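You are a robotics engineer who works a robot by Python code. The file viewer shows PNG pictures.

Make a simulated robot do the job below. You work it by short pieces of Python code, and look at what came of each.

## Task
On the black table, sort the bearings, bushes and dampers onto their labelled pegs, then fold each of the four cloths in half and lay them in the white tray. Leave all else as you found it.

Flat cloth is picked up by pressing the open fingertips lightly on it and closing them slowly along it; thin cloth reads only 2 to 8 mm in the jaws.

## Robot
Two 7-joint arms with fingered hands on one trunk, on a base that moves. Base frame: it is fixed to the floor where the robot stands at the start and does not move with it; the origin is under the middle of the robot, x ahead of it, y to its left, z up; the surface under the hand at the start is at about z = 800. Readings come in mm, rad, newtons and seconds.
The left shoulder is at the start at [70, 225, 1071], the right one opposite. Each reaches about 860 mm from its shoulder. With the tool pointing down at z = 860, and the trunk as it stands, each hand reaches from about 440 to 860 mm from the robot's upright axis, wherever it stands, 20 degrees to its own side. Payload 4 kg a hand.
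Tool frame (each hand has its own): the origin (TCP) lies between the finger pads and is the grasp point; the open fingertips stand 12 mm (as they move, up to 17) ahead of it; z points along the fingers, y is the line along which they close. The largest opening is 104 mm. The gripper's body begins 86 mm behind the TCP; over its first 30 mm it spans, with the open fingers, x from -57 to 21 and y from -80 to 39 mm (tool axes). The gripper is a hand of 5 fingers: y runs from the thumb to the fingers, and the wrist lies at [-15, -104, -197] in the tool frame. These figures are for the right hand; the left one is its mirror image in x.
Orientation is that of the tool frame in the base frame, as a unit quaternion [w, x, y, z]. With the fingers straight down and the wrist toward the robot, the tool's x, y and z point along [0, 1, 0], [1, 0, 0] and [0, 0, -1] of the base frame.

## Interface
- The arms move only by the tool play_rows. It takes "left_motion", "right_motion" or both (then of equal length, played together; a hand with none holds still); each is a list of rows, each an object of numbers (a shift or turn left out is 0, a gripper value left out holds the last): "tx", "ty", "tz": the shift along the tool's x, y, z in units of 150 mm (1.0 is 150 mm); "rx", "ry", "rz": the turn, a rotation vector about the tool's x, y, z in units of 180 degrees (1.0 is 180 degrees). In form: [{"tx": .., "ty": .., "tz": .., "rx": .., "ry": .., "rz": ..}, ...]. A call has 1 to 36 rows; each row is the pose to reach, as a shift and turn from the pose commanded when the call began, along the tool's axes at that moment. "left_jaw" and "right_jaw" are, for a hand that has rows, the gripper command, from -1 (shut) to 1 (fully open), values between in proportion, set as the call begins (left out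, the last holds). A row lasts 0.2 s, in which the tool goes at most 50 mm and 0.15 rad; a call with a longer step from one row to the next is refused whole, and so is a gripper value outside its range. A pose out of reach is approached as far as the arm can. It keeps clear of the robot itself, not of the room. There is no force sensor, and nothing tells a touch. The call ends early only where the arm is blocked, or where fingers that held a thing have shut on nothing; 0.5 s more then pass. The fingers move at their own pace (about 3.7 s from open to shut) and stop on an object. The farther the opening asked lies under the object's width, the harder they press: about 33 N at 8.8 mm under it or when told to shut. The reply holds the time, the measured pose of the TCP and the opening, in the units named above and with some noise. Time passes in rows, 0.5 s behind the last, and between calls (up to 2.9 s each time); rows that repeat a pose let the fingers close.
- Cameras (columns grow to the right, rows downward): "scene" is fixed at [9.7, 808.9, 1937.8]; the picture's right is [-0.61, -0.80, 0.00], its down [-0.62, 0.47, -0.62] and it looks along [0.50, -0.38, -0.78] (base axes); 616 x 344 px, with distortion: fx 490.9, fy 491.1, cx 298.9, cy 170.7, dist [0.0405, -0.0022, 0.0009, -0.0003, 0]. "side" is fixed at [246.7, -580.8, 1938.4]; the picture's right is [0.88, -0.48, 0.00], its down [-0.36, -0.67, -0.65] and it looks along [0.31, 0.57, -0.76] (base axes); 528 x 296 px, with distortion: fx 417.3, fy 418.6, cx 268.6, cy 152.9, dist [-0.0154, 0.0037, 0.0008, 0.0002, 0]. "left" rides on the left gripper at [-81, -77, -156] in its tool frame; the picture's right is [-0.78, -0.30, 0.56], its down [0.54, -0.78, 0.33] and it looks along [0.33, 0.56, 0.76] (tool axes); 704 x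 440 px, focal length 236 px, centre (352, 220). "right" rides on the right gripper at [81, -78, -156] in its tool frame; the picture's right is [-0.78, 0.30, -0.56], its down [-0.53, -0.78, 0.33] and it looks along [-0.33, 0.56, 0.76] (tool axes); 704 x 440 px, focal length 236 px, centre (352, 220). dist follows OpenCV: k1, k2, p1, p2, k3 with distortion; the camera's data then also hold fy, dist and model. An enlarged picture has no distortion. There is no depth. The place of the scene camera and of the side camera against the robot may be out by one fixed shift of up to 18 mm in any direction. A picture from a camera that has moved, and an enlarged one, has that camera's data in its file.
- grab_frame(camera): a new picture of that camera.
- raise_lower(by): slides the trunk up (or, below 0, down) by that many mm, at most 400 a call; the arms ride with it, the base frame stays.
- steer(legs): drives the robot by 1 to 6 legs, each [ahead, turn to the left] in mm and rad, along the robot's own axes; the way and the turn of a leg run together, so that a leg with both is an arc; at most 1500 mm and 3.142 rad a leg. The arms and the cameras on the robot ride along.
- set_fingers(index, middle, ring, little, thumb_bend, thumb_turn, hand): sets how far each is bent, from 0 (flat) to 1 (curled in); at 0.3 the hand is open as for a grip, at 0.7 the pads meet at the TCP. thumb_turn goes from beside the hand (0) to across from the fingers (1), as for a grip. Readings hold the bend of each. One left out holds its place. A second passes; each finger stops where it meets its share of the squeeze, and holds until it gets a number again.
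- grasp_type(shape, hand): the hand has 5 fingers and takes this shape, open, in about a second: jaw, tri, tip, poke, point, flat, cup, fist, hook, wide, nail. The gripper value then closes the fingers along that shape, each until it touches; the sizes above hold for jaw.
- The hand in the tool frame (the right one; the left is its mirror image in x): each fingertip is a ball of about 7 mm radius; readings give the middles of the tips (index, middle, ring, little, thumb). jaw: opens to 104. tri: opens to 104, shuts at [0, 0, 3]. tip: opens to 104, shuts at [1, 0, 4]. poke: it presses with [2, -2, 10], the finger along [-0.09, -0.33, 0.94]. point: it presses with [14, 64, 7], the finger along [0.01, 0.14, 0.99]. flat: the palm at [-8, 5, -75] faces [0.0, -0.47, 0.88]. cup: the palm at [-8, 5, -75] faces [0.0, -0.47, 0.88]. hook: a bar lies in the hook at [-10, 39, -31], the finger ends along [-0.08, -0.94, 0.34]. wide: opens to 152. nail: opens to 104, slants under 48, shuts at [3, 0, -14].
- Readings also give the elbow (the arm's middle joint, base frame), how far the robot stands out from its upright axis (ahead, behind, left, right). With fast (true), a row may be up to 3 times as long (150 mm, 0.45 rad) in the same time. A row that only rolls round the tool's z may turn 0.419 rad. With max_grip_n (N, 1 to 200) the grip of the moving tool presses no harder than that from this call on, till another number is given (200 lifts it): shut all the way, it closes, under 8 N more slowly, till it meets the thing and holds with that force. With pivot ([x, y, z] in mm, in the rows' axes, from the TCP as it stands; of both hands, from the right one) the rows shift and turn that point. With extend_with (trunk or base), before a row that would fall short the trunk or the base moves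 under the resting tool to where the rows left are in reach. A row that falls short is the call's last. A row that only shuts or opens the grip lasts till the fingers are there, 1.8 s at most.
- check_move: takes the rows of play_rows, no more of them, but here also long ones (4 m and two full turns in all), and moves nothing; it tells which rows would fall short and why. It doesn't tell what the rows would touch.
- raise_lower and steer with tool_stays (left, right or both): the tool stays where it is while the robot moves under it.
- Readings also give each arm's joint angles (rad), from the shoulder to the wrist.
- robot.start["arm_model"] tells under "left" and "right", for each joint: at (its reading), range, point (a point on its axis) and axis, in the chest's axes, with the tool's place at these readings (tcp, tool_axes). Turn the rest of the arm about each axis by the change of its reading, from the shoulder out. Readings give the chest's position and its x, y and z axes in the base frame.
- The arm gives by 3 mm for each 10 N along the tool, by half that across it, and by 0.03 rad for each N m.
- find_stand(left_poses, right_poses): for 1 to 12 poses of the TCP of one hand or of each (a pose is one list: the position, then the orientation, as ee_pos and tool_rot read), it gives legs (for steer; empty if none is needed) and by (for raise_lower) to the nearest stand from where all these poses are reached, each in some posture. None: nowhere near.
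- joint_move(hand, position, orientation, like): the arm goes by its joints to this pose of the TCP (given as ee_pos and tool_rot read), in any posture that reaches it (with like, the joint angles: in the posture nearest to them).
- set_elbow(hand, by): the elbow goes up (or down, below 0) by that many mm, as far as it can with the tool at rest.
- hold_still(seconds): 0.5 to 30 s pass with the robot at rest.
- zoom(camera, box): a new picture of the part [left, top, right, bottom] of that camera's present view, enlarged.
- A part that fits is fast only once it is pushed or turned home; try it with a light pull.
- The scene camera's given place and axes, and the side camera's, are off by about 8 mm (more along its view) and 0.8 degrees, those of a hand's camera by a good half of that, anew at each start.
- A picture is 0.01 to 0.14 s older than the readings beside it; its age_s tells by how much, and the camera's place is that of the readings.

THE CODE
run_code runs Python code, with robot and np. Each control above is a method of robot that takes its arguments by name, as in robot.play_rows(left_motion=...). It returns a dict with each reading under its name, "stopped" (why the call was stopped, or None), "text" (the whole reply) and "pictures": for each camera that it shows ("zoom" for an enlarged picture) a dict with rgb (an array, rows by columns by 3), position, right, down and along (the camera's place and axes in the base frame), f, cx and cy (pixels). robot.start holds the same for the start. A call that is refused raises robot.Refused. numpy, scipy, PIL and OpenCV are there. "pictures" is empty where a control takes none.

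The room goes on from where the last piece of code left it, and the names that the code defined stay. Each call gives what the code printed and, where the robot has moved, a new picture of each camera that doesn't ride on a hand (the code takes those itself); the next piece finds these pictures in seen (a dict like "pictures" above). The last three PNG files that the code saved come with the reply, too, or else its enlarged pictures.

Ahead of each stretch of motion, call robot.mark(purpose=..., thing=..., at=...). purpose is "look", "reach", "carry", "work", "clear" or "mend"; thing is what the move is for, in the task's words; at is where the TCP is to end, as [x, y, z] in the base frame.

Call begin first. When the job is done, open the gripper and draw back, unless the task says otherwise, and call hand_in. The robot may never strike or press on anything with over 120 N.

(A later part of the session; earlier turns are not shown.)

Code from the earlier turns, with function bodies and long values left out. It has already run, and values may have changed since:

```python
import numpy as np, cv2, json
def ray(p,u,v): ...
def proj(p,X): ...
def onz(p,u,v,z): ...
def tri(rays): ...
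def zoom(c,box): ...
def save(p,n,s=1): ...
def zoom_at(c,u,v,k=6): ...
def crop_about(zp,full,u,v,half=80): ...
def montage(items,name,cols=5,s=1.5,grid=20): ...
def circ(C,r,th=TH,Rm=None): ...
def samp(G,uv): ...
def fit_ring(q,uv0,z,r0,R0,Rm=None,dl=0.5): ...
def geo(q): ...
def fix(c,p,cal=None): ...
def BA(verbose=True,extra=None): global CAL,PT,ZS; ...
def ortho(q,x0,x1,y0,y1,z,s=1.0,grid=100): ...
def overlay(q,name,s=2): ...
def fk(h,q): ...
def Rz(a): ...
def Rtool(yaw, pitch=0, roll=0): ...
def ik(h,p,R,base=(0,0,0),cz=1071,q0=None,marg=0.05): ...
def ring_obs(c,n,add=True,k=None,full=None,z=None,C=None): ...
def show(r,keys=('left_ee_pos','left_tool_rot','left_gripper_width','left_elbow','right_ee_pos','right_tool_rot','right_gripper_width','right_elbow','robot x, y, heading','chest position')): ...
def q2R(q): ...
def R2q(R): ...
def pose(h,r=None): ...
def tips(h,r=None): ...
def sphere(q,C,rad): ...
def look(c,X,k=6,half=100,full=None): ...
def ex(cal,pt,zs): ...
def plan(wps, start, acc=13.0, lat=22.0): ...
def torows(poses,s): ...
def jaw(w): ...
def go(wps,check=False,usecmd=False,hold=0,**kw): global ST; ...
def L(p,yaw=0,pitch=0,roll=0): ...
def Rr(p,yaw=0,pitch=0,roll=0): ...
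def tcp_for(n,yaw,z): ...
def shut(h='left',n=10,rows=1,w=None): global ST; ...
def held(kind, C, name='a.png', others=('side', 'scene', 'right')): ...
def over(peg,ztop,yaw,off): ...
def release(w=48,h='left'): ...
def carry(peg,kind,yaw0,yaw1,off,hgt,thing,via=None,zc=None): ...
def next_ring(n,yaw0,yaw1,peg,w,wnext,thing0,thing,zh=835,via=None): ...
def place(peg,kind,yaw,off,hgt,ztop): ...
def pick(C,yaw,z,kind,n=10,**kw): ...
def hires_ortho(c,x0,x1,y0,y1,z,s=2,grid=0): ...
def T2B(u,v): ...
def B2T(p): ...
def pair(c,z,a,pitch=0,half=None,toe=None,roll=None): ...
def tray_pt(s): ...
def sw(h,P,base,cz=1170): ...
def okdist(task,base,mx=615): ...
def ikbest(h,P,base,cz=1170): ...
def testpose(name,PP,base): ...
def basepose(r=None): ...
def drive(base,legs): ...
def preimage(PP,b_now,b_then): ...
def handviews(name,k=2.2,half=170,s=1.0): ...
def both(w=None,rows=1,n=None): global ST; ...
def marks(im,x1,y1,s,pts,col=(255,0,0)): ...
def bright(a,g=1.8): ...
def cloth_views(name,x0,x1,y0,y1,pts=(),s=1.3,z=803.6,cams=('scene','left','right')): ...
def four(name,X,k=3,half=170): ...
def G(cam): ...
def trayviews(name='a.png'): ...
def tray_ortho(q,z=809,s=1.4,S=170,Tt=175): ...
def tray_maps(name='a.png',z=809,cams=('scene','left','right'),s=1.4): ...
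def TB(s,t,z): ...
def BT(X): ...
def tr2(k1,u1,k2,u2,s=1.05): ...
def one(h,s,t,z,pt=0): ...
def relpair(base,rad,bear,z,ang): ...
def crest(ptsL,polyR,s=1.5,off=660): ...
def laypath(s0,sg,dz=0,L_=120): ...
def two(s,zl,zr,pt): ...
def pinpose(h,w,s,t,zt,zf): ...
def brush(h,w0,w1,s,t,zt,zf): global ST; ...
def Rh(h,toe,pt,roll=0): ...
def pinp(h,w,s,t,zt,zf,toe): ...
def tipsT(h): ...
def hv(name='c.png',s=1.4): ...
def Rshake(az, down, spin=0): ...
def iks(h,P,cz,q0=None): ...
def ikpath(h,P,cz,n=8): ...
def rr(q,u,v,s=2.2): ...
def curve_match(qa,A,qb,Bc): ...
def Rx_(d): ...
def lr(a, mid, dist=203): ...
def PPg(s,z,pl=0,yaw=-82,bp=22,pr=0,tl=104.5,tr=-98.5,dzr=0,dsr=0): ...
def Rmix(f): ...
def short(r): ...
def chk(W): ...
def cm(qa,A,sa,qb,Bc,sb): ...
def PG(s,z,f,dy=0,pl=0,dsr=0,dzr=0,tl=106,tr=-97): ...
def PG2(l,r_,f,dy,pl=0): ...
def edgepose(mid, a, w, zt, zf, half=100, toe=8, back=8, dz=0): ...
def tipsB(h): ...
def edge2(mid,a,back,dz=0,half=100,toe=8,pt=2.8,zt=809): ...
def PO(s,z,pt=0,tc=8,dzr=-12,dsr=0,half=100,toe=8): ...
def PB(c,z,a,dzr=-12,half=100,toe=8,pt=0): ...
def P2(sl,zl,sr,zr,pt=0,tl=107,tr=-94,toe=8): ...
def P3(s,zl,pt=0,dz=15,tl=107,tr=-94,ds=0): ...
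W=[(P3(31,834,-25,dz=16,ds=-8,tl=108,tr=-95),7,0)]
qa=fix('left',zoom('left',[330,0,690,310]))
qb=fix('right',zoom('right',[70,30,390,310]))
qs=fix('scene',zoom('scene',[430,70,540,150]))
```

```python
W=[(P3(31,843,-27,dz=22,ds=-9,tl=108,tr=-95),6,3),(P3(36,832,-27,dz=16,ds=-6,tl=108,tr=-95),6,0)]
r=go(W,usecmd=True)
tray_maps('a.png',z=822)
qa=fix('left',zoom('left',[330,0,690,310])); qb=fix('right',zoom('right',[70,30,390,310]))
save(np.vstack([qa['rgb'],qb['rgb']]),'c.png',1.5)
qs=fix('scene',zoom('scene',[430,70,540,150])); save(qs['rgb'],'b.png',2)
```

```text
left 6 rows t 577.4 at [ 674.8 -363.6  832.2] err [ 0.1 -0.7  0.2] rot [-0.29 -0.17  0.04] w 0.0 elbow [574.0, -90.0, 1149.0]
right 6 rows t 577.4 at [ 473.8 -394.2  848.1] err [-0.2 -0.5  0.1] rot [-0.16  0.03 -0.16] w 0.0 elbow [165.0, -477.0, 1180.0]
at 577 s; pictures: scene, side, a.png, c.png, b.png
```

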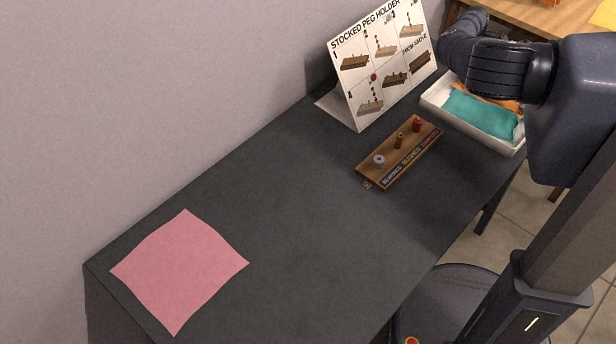

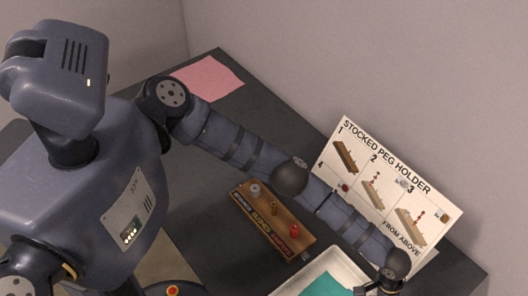

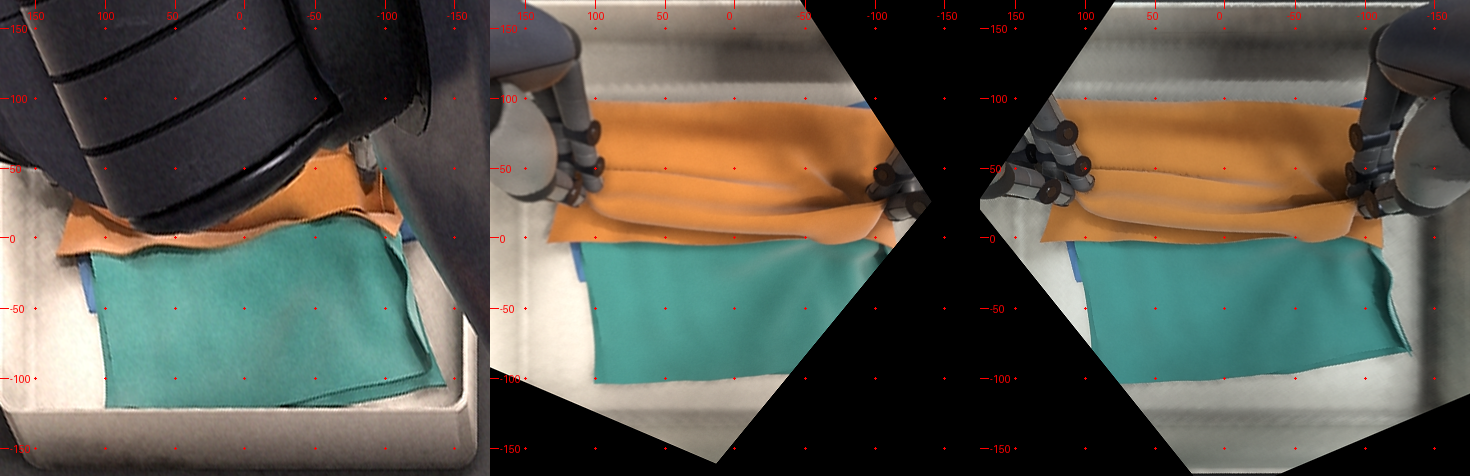

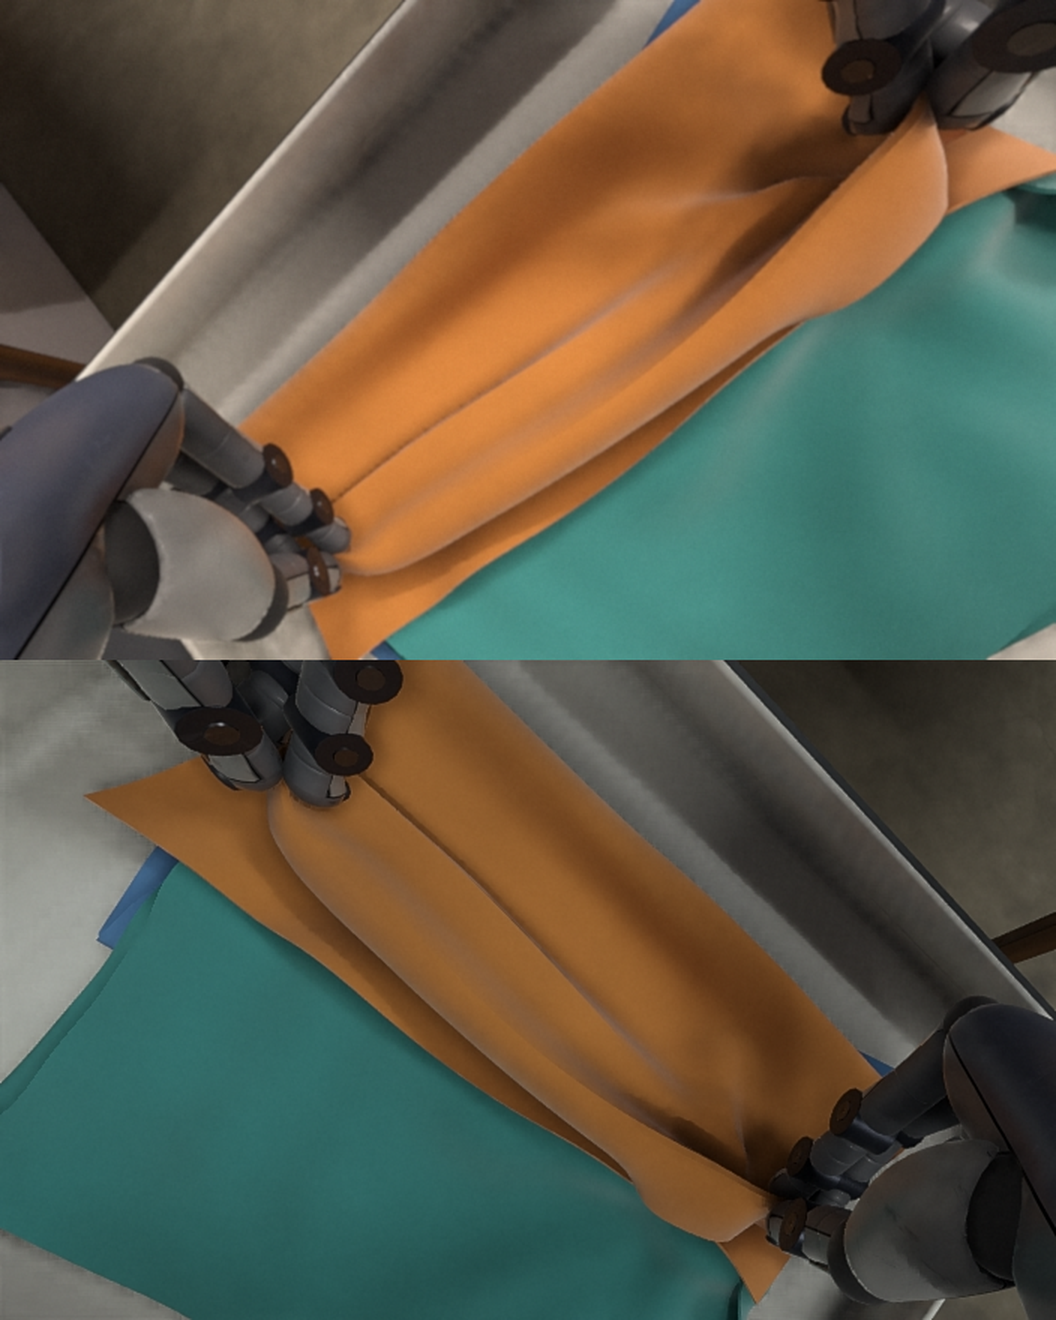

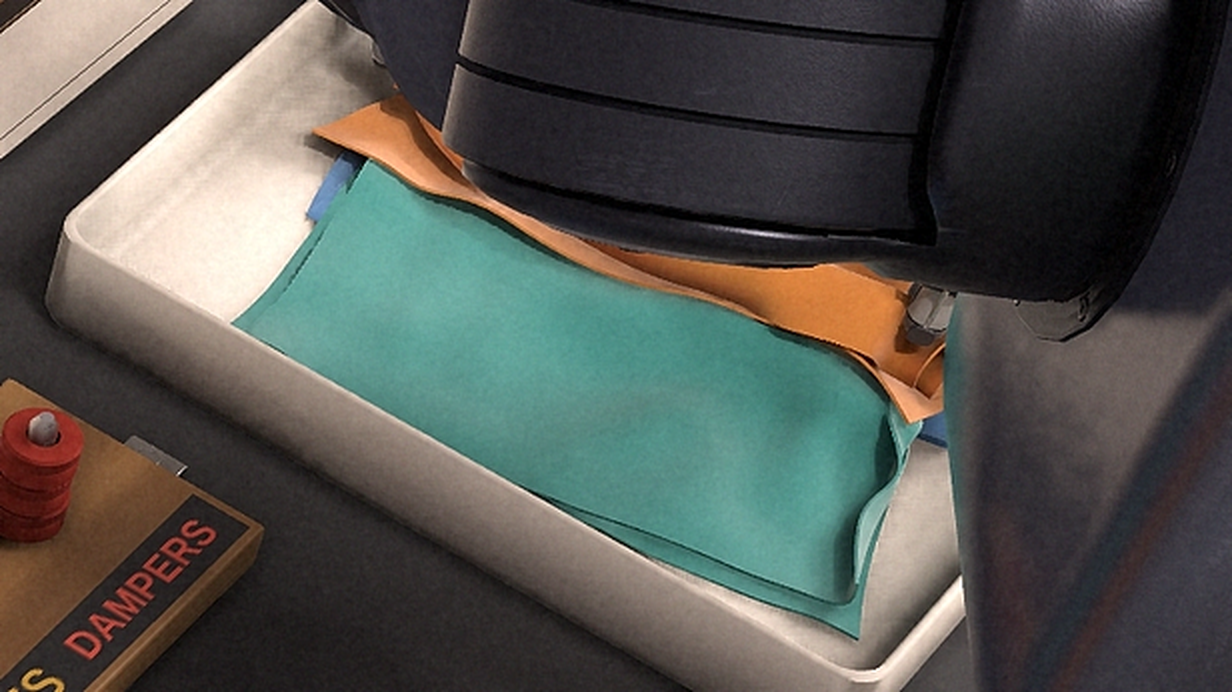

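```python
robot.mark(purpose='clear',thing='orange cloth',at=TB(36,108,858).tolist())
W=[(P3(35,839,-25,dz=16,ds=-6,tl=108,tr=-95),1.6,2),(P3(36,860,-20,dz=16,ds=-6,tl=110,tr=-97),7,0)]
r=go(W,usecmd=True,left_jaw=jaw(26),right_jaw=jaw(26))
tray_maps('a.png',z=822)
qa=fix('left',zoom('left',[330,30,690,340])); qb=fix('right',zoom('right',[70,50,390,330]))
save(np.vstack([qa['rgb'],qb['rgb']]),'c.png',1.5)
qs=fix('scene',zoom('scene',[430,70,540,150])); save(qs['rgb'],'b.png',2)
```

```text
left 10 rows t 579.9 at [ 676.9 -362.5  859.7] err [ 0.2  0.1 -0.3] rot [-0.16 -0.34  0.1 ] w 27.6 elbow [599.0, -41.0, 1139.0]
right 10 rows t 579.9 at [ 471.9 -394.2  876.3] err [-0.1 -0.2  0.3] rot [ 0.04  0.06 -0.04] w 26.7 elbow [167.0, -484.0, 1198.0]
at 580 s; pictures: scene, side, a.png, c.png, b.png
```

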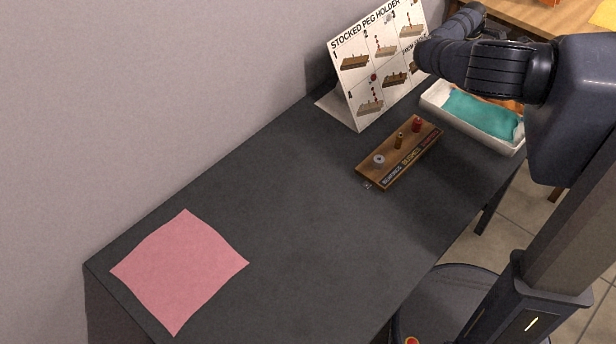

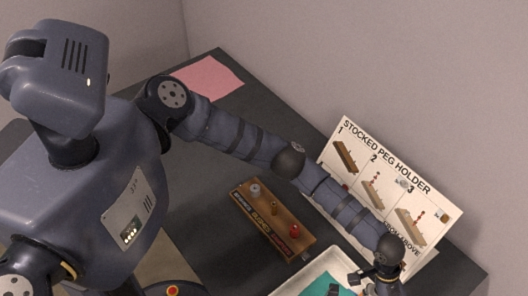

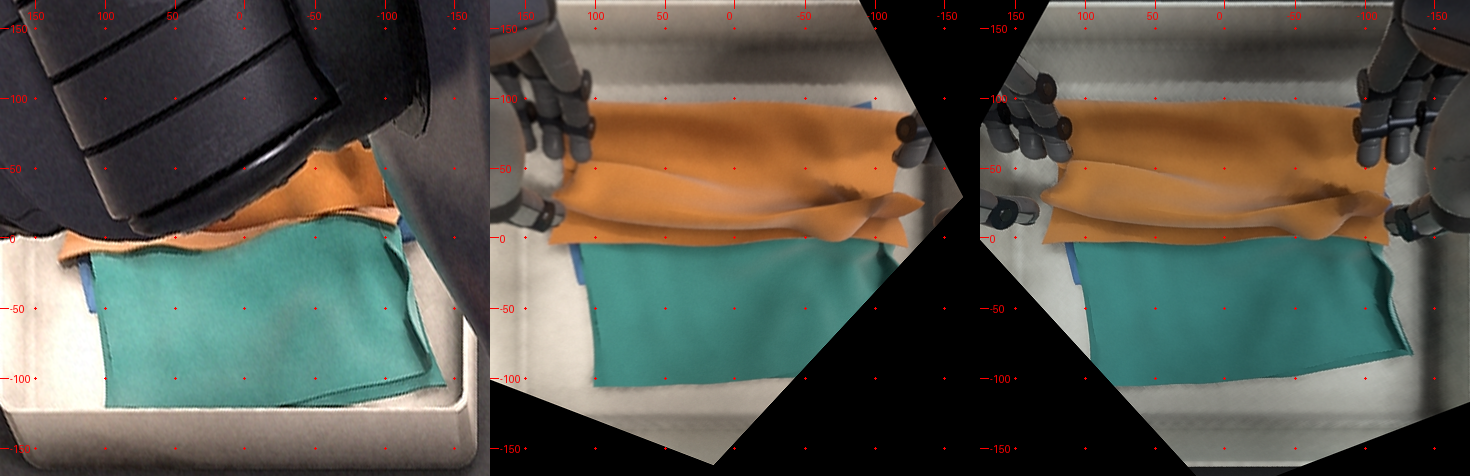

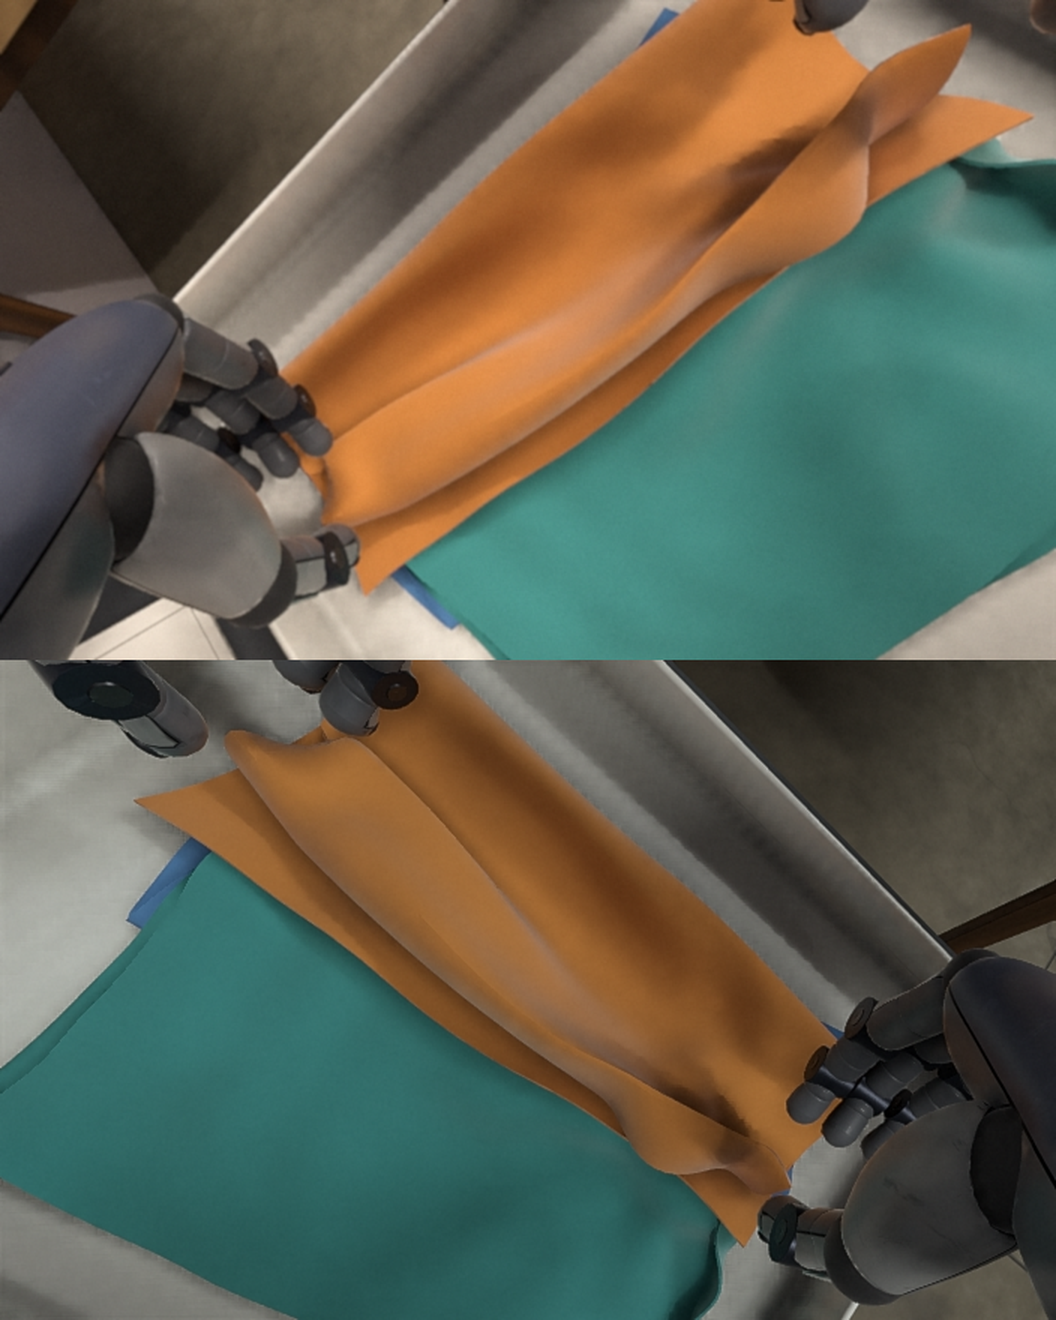

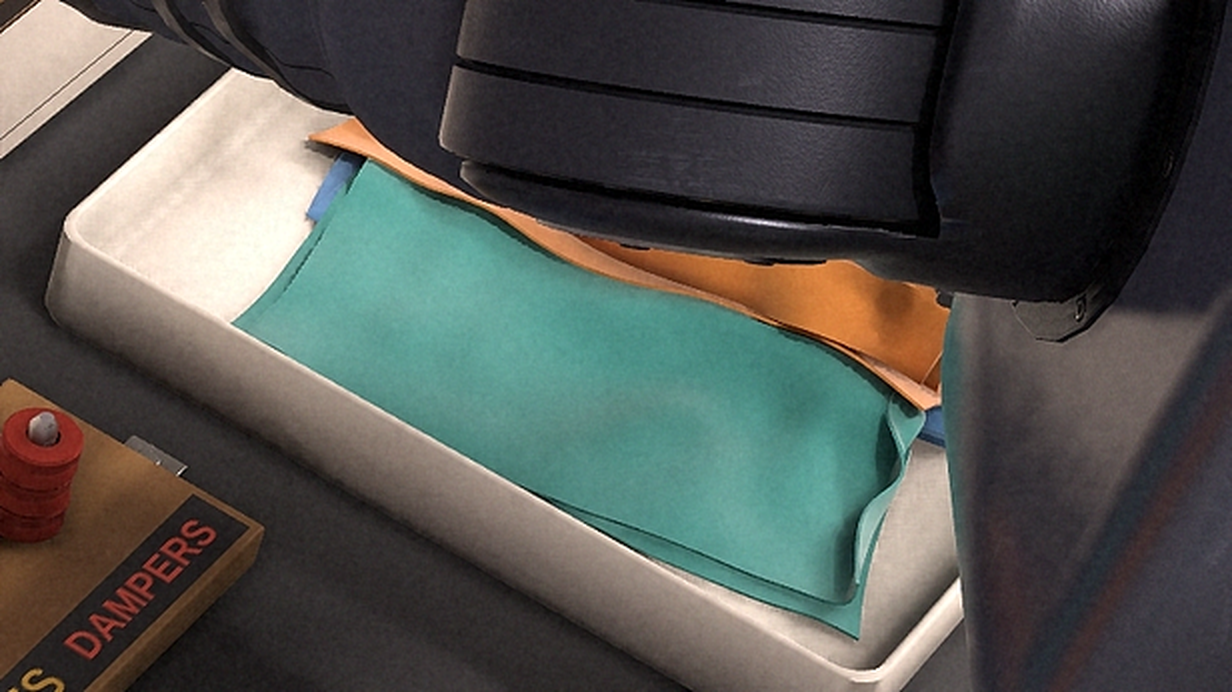

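```python
qa=fix('left',zoom('left',[400,20,690,260])); qb=fix('right',zoom('right',[90,60,380,330]))
save(qa['rgb'],'a.png',2.0); save(qb['rgb'],'b.png',2.0)
qa2=fix('left',zoom('left',[330,190,460,310])); save(qa2['rgb'],'c.png',1.5)
```

```text
at 580 s; pictures: a.png, b.png, c.png
```

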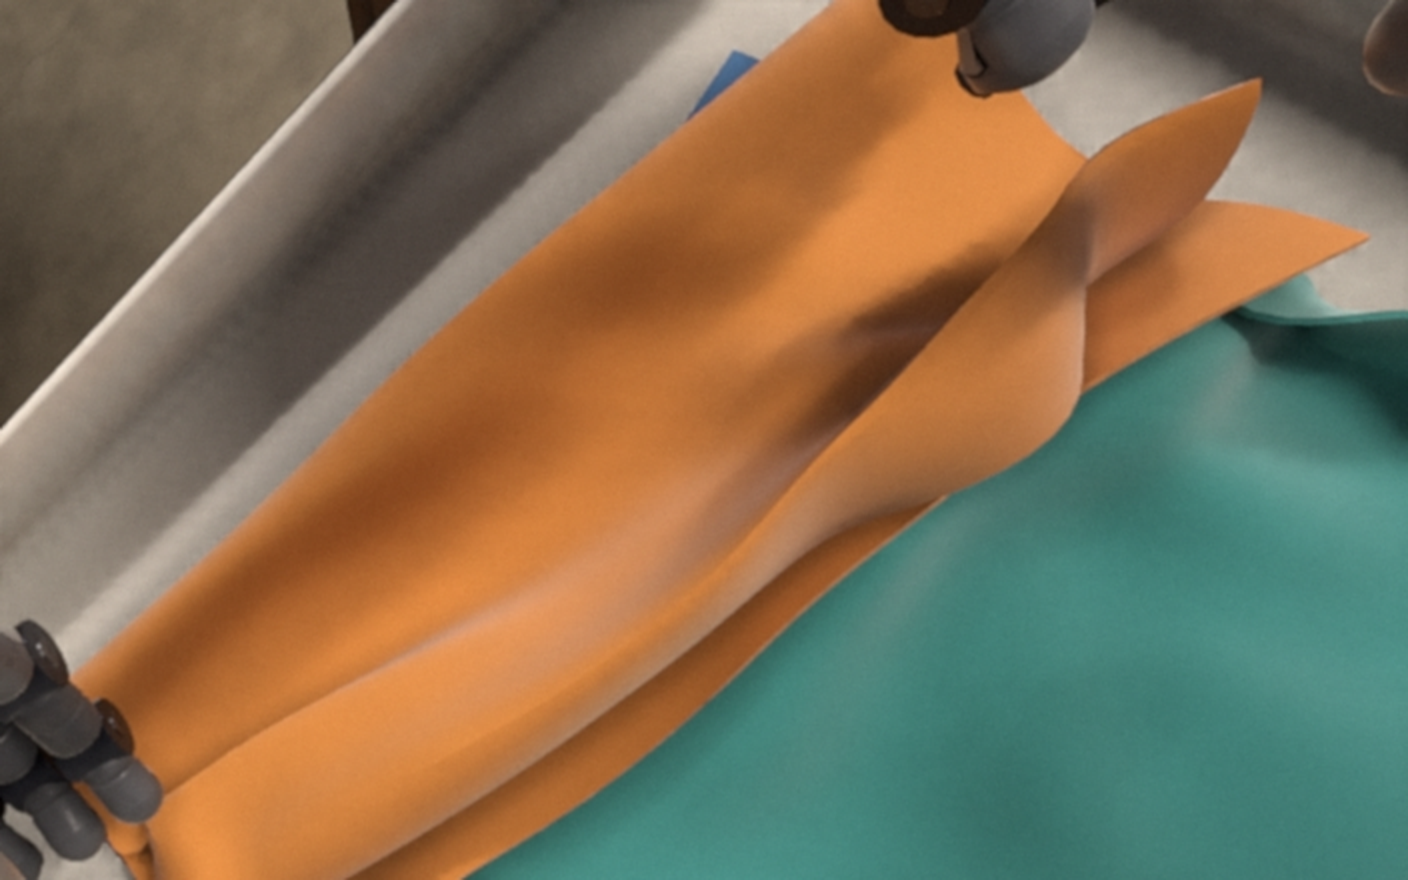

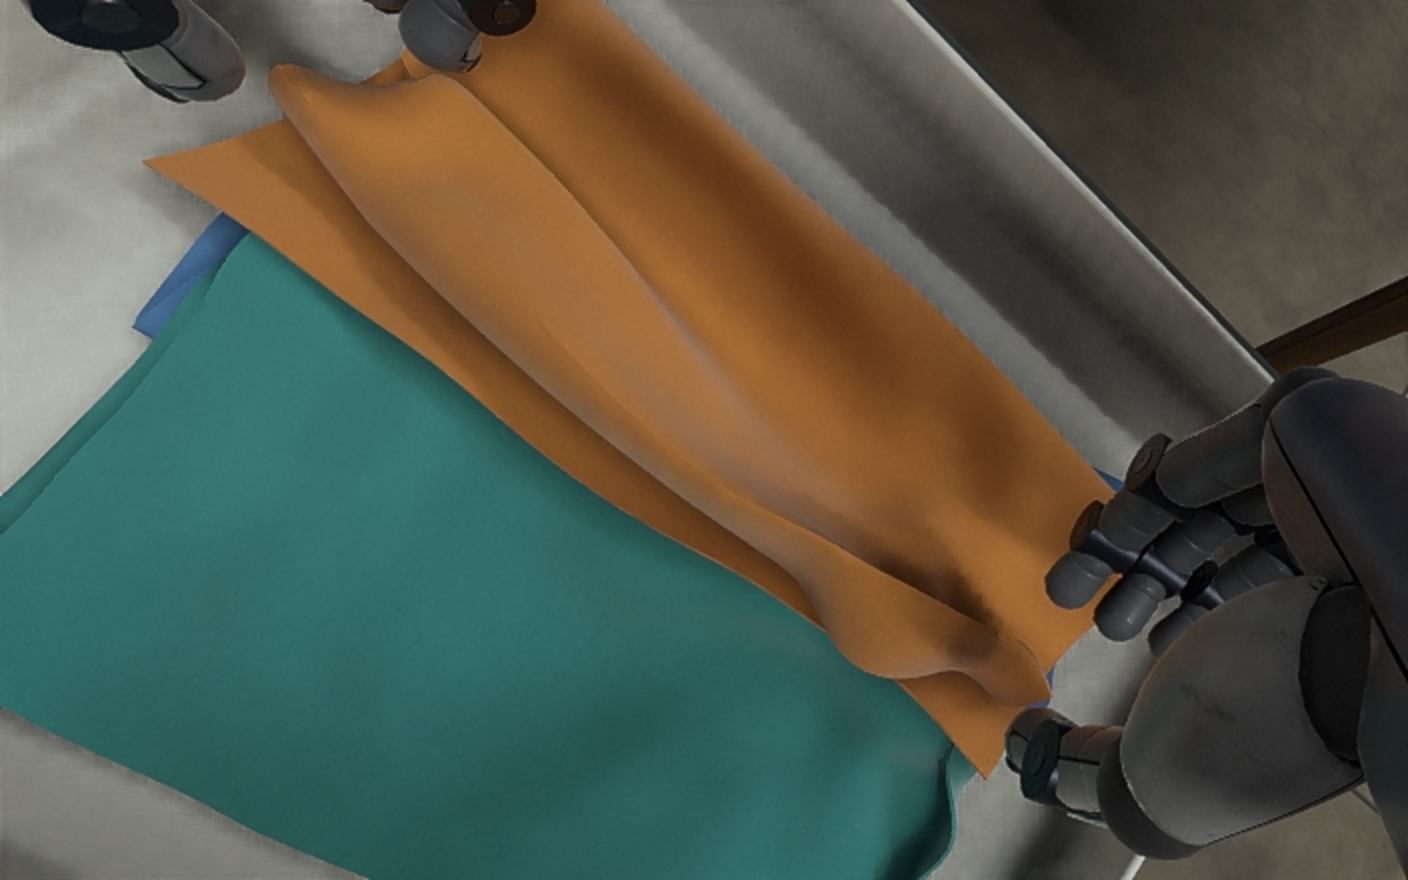

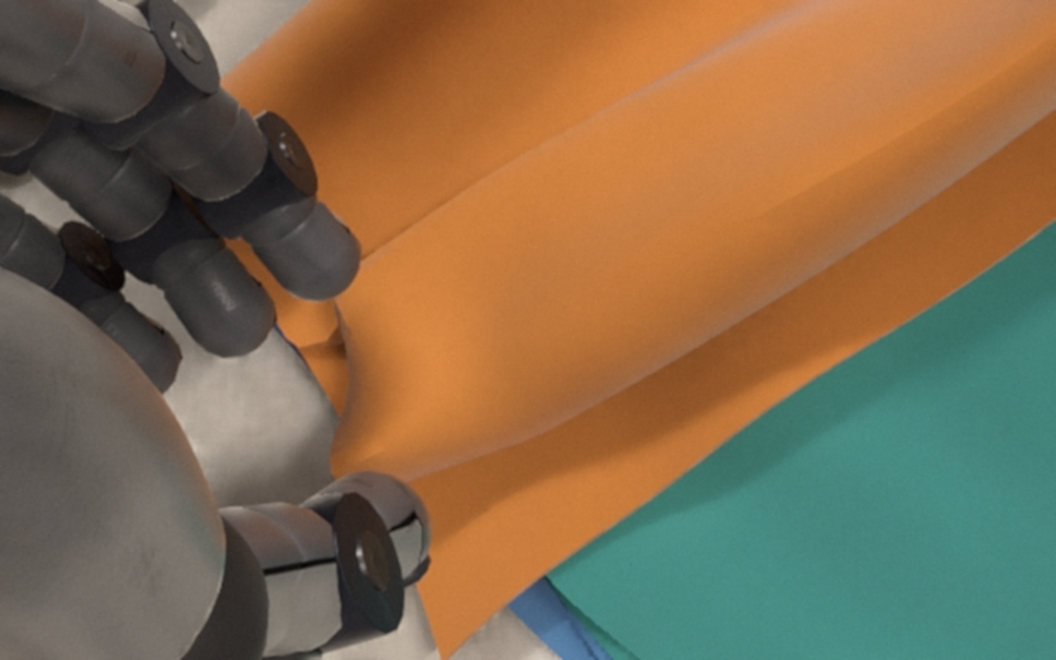

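```python
qb2=fix('right',zoom('right',[110,40,230,130])); save(qb2['rgb'],'a.png',1.6)
qa3=fix('left',zoom('left',[340,215,420,290])); save(bright(qa3['rgb'],1.1),'b.png',1.6)
def T2(q1,p1,s1,q2,p2,s2):
    X,e=tri([rr(q1,*p1,s1),rr(q2,*p2,s2)]); print(p1,BT(X).round(1),np.round(e[0],1)); return X
T2(qa,(1260,78),2,qb,(1050,697),2); T2(qa,(1369,236),2,qb,(987,779),2)
T2(qa2,(333,470),1.5,qb,(275,70),2); T2(qa2,(340,302),1.5,qb,(435,75),2); T2(qa2,(444,660),1.5,qb,(143,161),2)
print('crest'); cm(qa,[(1200,105),(1090,158),(1000,262),(900,370),(800,478),(700,585)],2.0,qb,[(560,345),(650,440),(740,497),(850,553),(960,612),(1020,640),(1050,697)],2.0)
print('hem'); cm(qa,[(1205,200),(1088,285),(1080,400),(1000,470),(850,525)],2.0,qb,[(700,512),(790,572),(825,628),(870,675),(950,672),(1020,705)],2.0)
qs=fix('side',zoom('side',[270,230,400,296])); save(qs['rgb'],'c.png',1.6)
```

```text
(1260, 78) [  22.  -105.5  857. ] 0.3
(1369, 236) [  -5.1 -111.9  836.6] 0.5
(333, 470) [ 29.5 129.  825.6] 0.2
(340, 302) [ 52.3 111.1 823.3] 0.8
(444, 660) [ -4.9 137.5 812.7] 0.6
crest
(1200, 105) [([941.0, 602.0], [18.0, -56.0, 910.0], np.float64(0.0)), ([960.0, 612.0], [19.0, -62.0, 903.0], np.float64(0.4)), ([1043.0, 683.0], [25.0, -104.0, 852.0], np.float64(0.0))]
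(1090, 158) [([1003.0, 632.0], [27.0, -83.0, 863.0], np.float64(0.0)), ([1025.0, 650.0], [30.0, -96.0, 845.0], np.float64(0.0))]
(1000, 262) [([941.0, 602.0], [24.0, -65.0, 864.0], np.float64(0.0)), ([960.0, 612.0], [25.0, -73.0, 852.0], np.float64(0.5)), ([1043.0, 683.0], [37.0, -144.0, 740.0], np.float64(0.0))]
(900, 370) [([873.0, 565.0], [20.0, -46.0, 864.0], np.float64(0.0))]
(800, 478) [([797.0, 526.0], [17.0, -27.0, 862.0], np.float64(0.0))]
(700, 585) [([616.0, 404.0], [11.0, 8.0, 907.0], np.float64(0.0)), ([697.0, 469.0], [13.0, -3.0, 869.0], np.float64(0.0))]
hem
(1205, 200) [([969.0, 681.0], [12.0, -82.0, 867.0], np.float64(0.0))]
(1088, 285) [([974.0, 683.0], [15.0, -96.0, 822.0], np.float64(0.0))]
(1080, 400) [([847.0, 651.0], [1.0, -54.0, 869.0], np.float64(0.0)), ([876.0, 675.0], [0.0, -66.0, 847.0], np.float64(0.1))]
(1000, 470) [([870.0, 675.0], [-1.0, -71.0, 809.0], np.float64(0.6))]
(850, 525) [([728.0, 531.0], [6.0, -18.0, 883.0], np.float64(0.0)), ([801.0, 589.0], [7.0, -38.0, 832.0], np.float64(0.0)), ([906.0, 674.0], [8.0, -114.0, 645.0], np.float64(0.2))]
at 580 s; pictures: a.png, b.png, c.png
```

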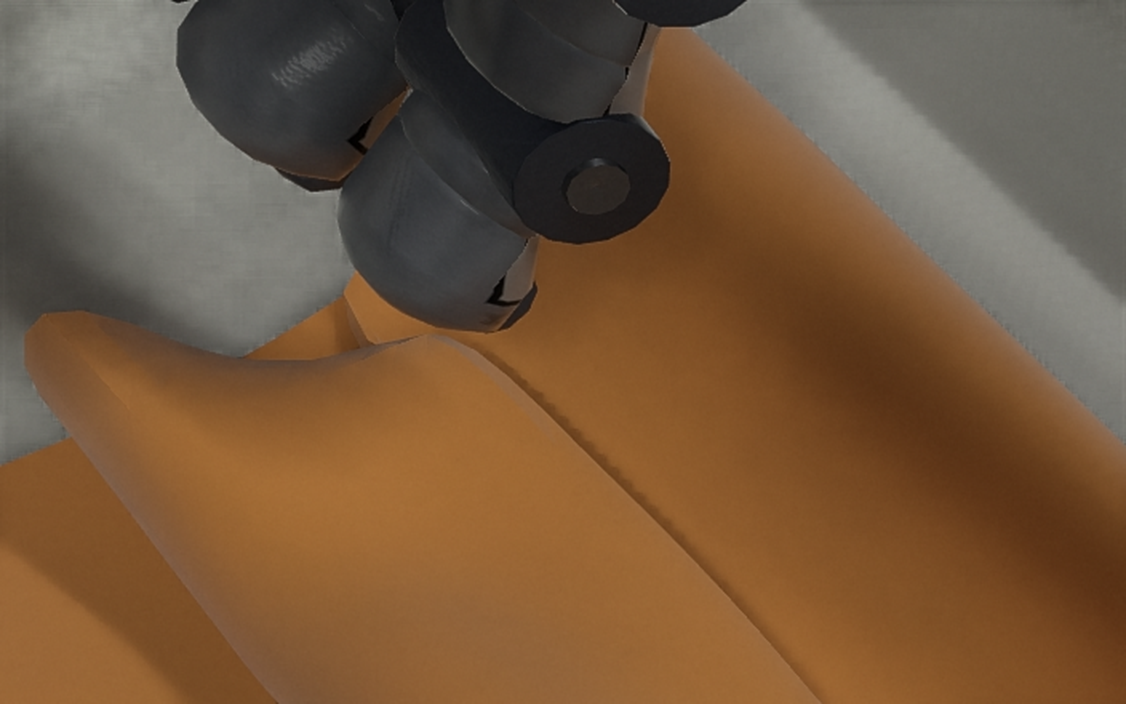

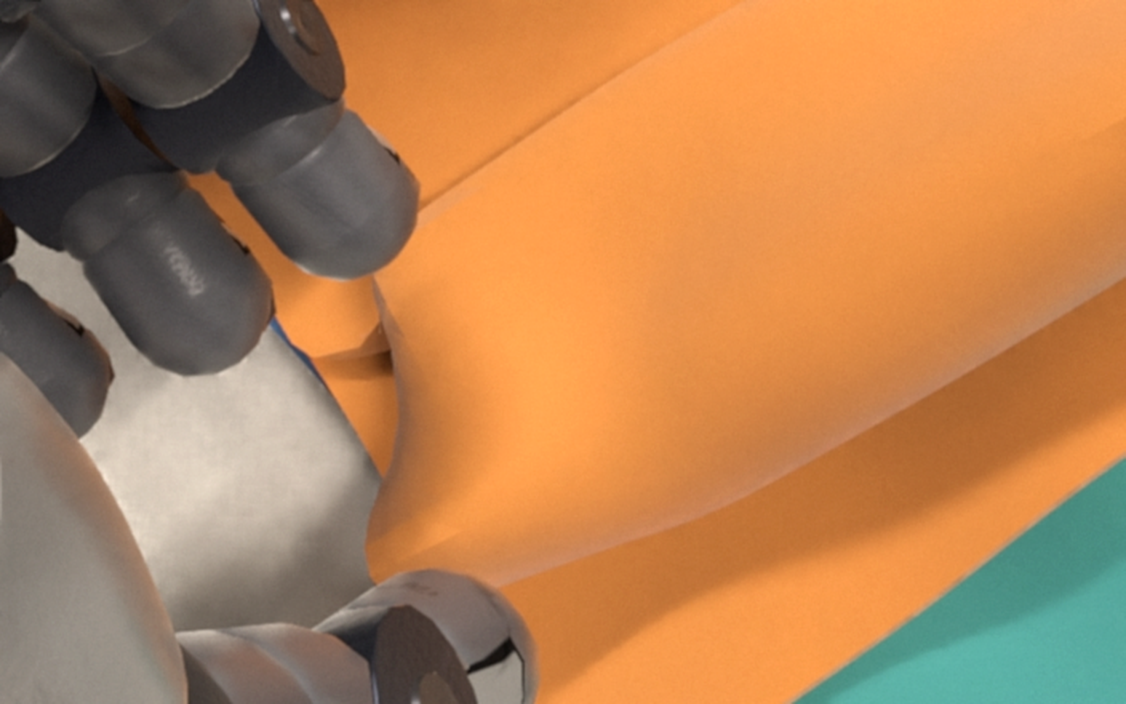

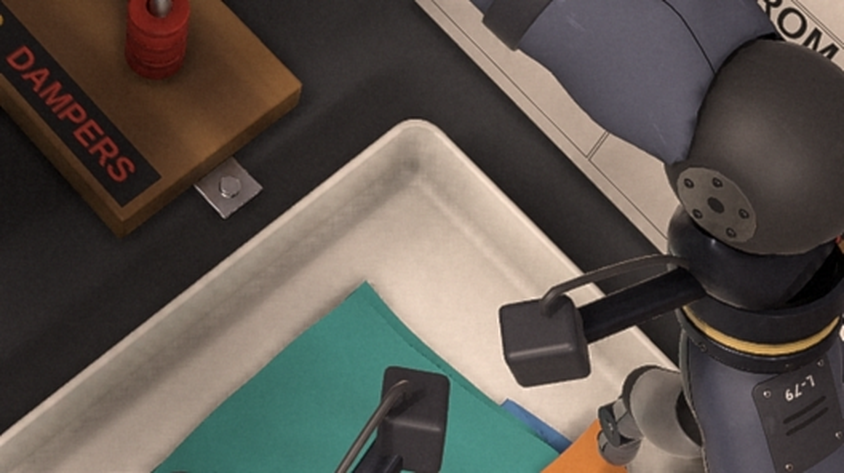

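```python
def fing(h,s,t,z,pt=-10,w=70,toe=8):
    sg=1 if h=='left' else -1
    R=Rh(h,toe,pt); return {h:(TB(s,t,z)-R@np.array([sg*2.5,w/2+7,3.9]),R)}
W=[(fing('left',33,108,848),10,6),(fing('left',31,108,823),6,0)]
print(chk(W))
robot.mark(purpose='mend',thing='orange cloth',at=W[-1][0]['left'][0].tolist())
W=[(fing('left',40,108,858),3,3)]+W
r=go(W,usecmd=True,left_jaw=jaw(70))
print(tipsT('left'))
qb2=fix('right',zoom('right',[70,30,290,200])); save(qb2['rgb'],'a.png',1.6)
qa3=fix('left',zoom('left',[270,140,500,320])); save(qa3['rgb'],'b.png',1.6)
```

```text
(10, 'every row is in reach')
left 23 rows t 584.8 at [ 669.9 -317.1  832.9] err [ 0.1  0.3 -1.2] rot [-0.35  0.11  0.03] w 68.2 elbow [606.0, 47.0, 1109.0]
[[ 29.7  99.3 822.8]
 [ 31.5 115.9 822.6]
 [ 35.5 133.7 823.8]
 [ 40.9 148.3 837.4]
 [-52.5 117.9 837.6]]
at 585 s; pictures: scene, side, a.png, b.png
```

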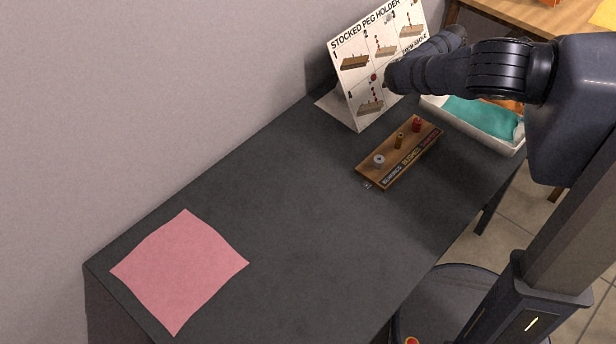

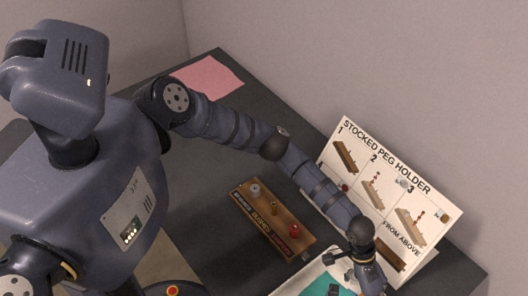

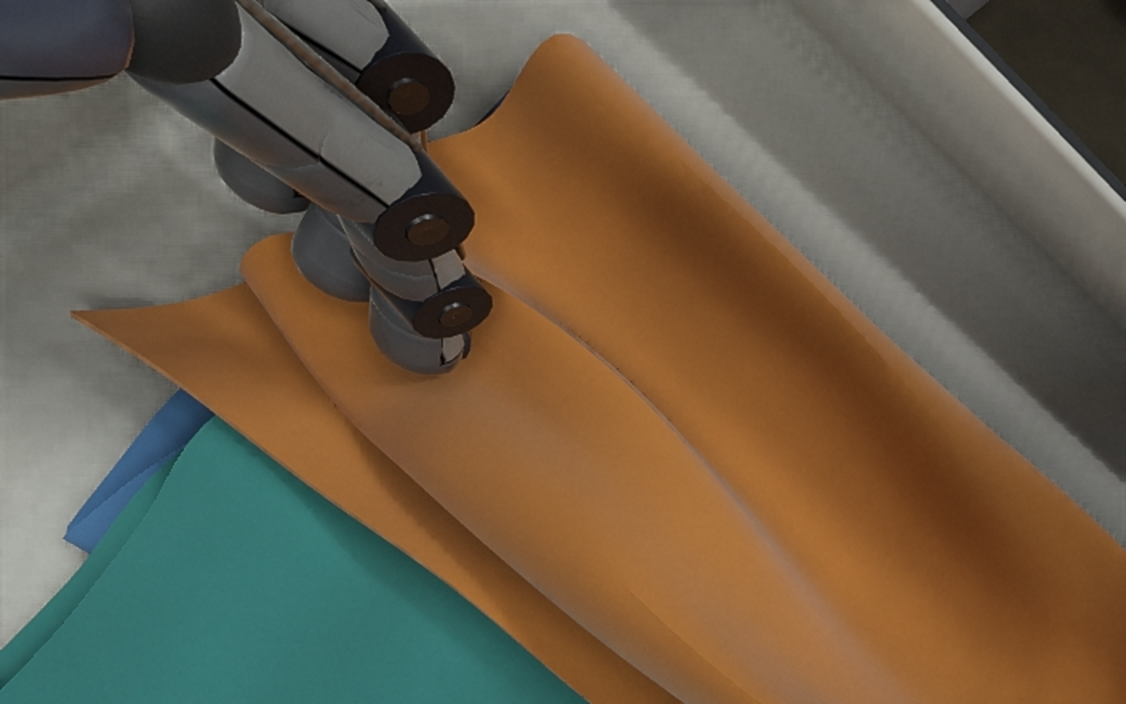

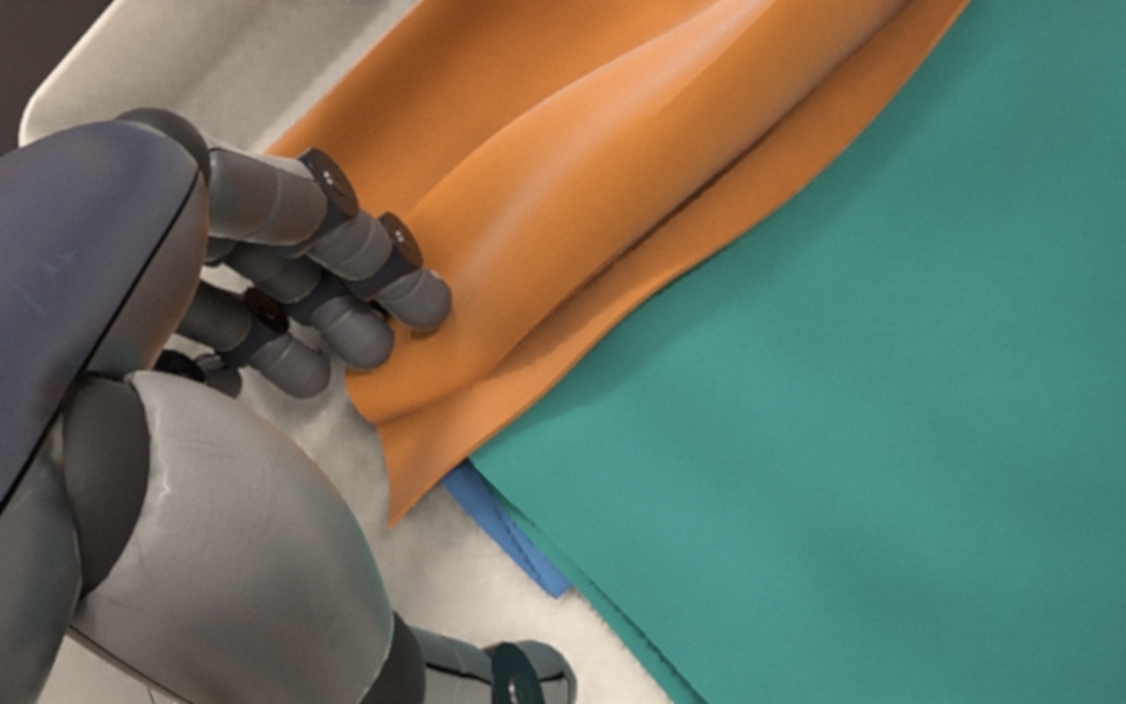

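```python
W=[(fing('left',20,109,823),5,3),(fing('left',7,110,825),5,0)]
r=go(W,usecmd=True)
print(tipsT('left'))
qb2=fix('right',zoom('right',[70,30,290,200])); save(qb2['rgb'],'a.png',1.6)
qa3=fix('left',zoom('left',[270,140,500,320])); save(qa3['rgb'],'b.png',1.6)
tray_maps('c.png',z=818)
```

```text
left 5 rows t 586.4 at [ 667.7 -293.3  835.4] err [ 0.3  0.2 -0.7] rot [-0.46  0.11  0.03] w 68.5 elbow [613.0, 73.0, 1113.0]
[[  6.  101.4 825.4]
 [  7.7 118.1 825.2]
 [ 11.7 135.8 826.3]
 [ 17.1 150.5 840. ]
 [-76.3 120.1 840. ]]
at 587 s; pictures: scene, side, a.png, b.png, c.png
```

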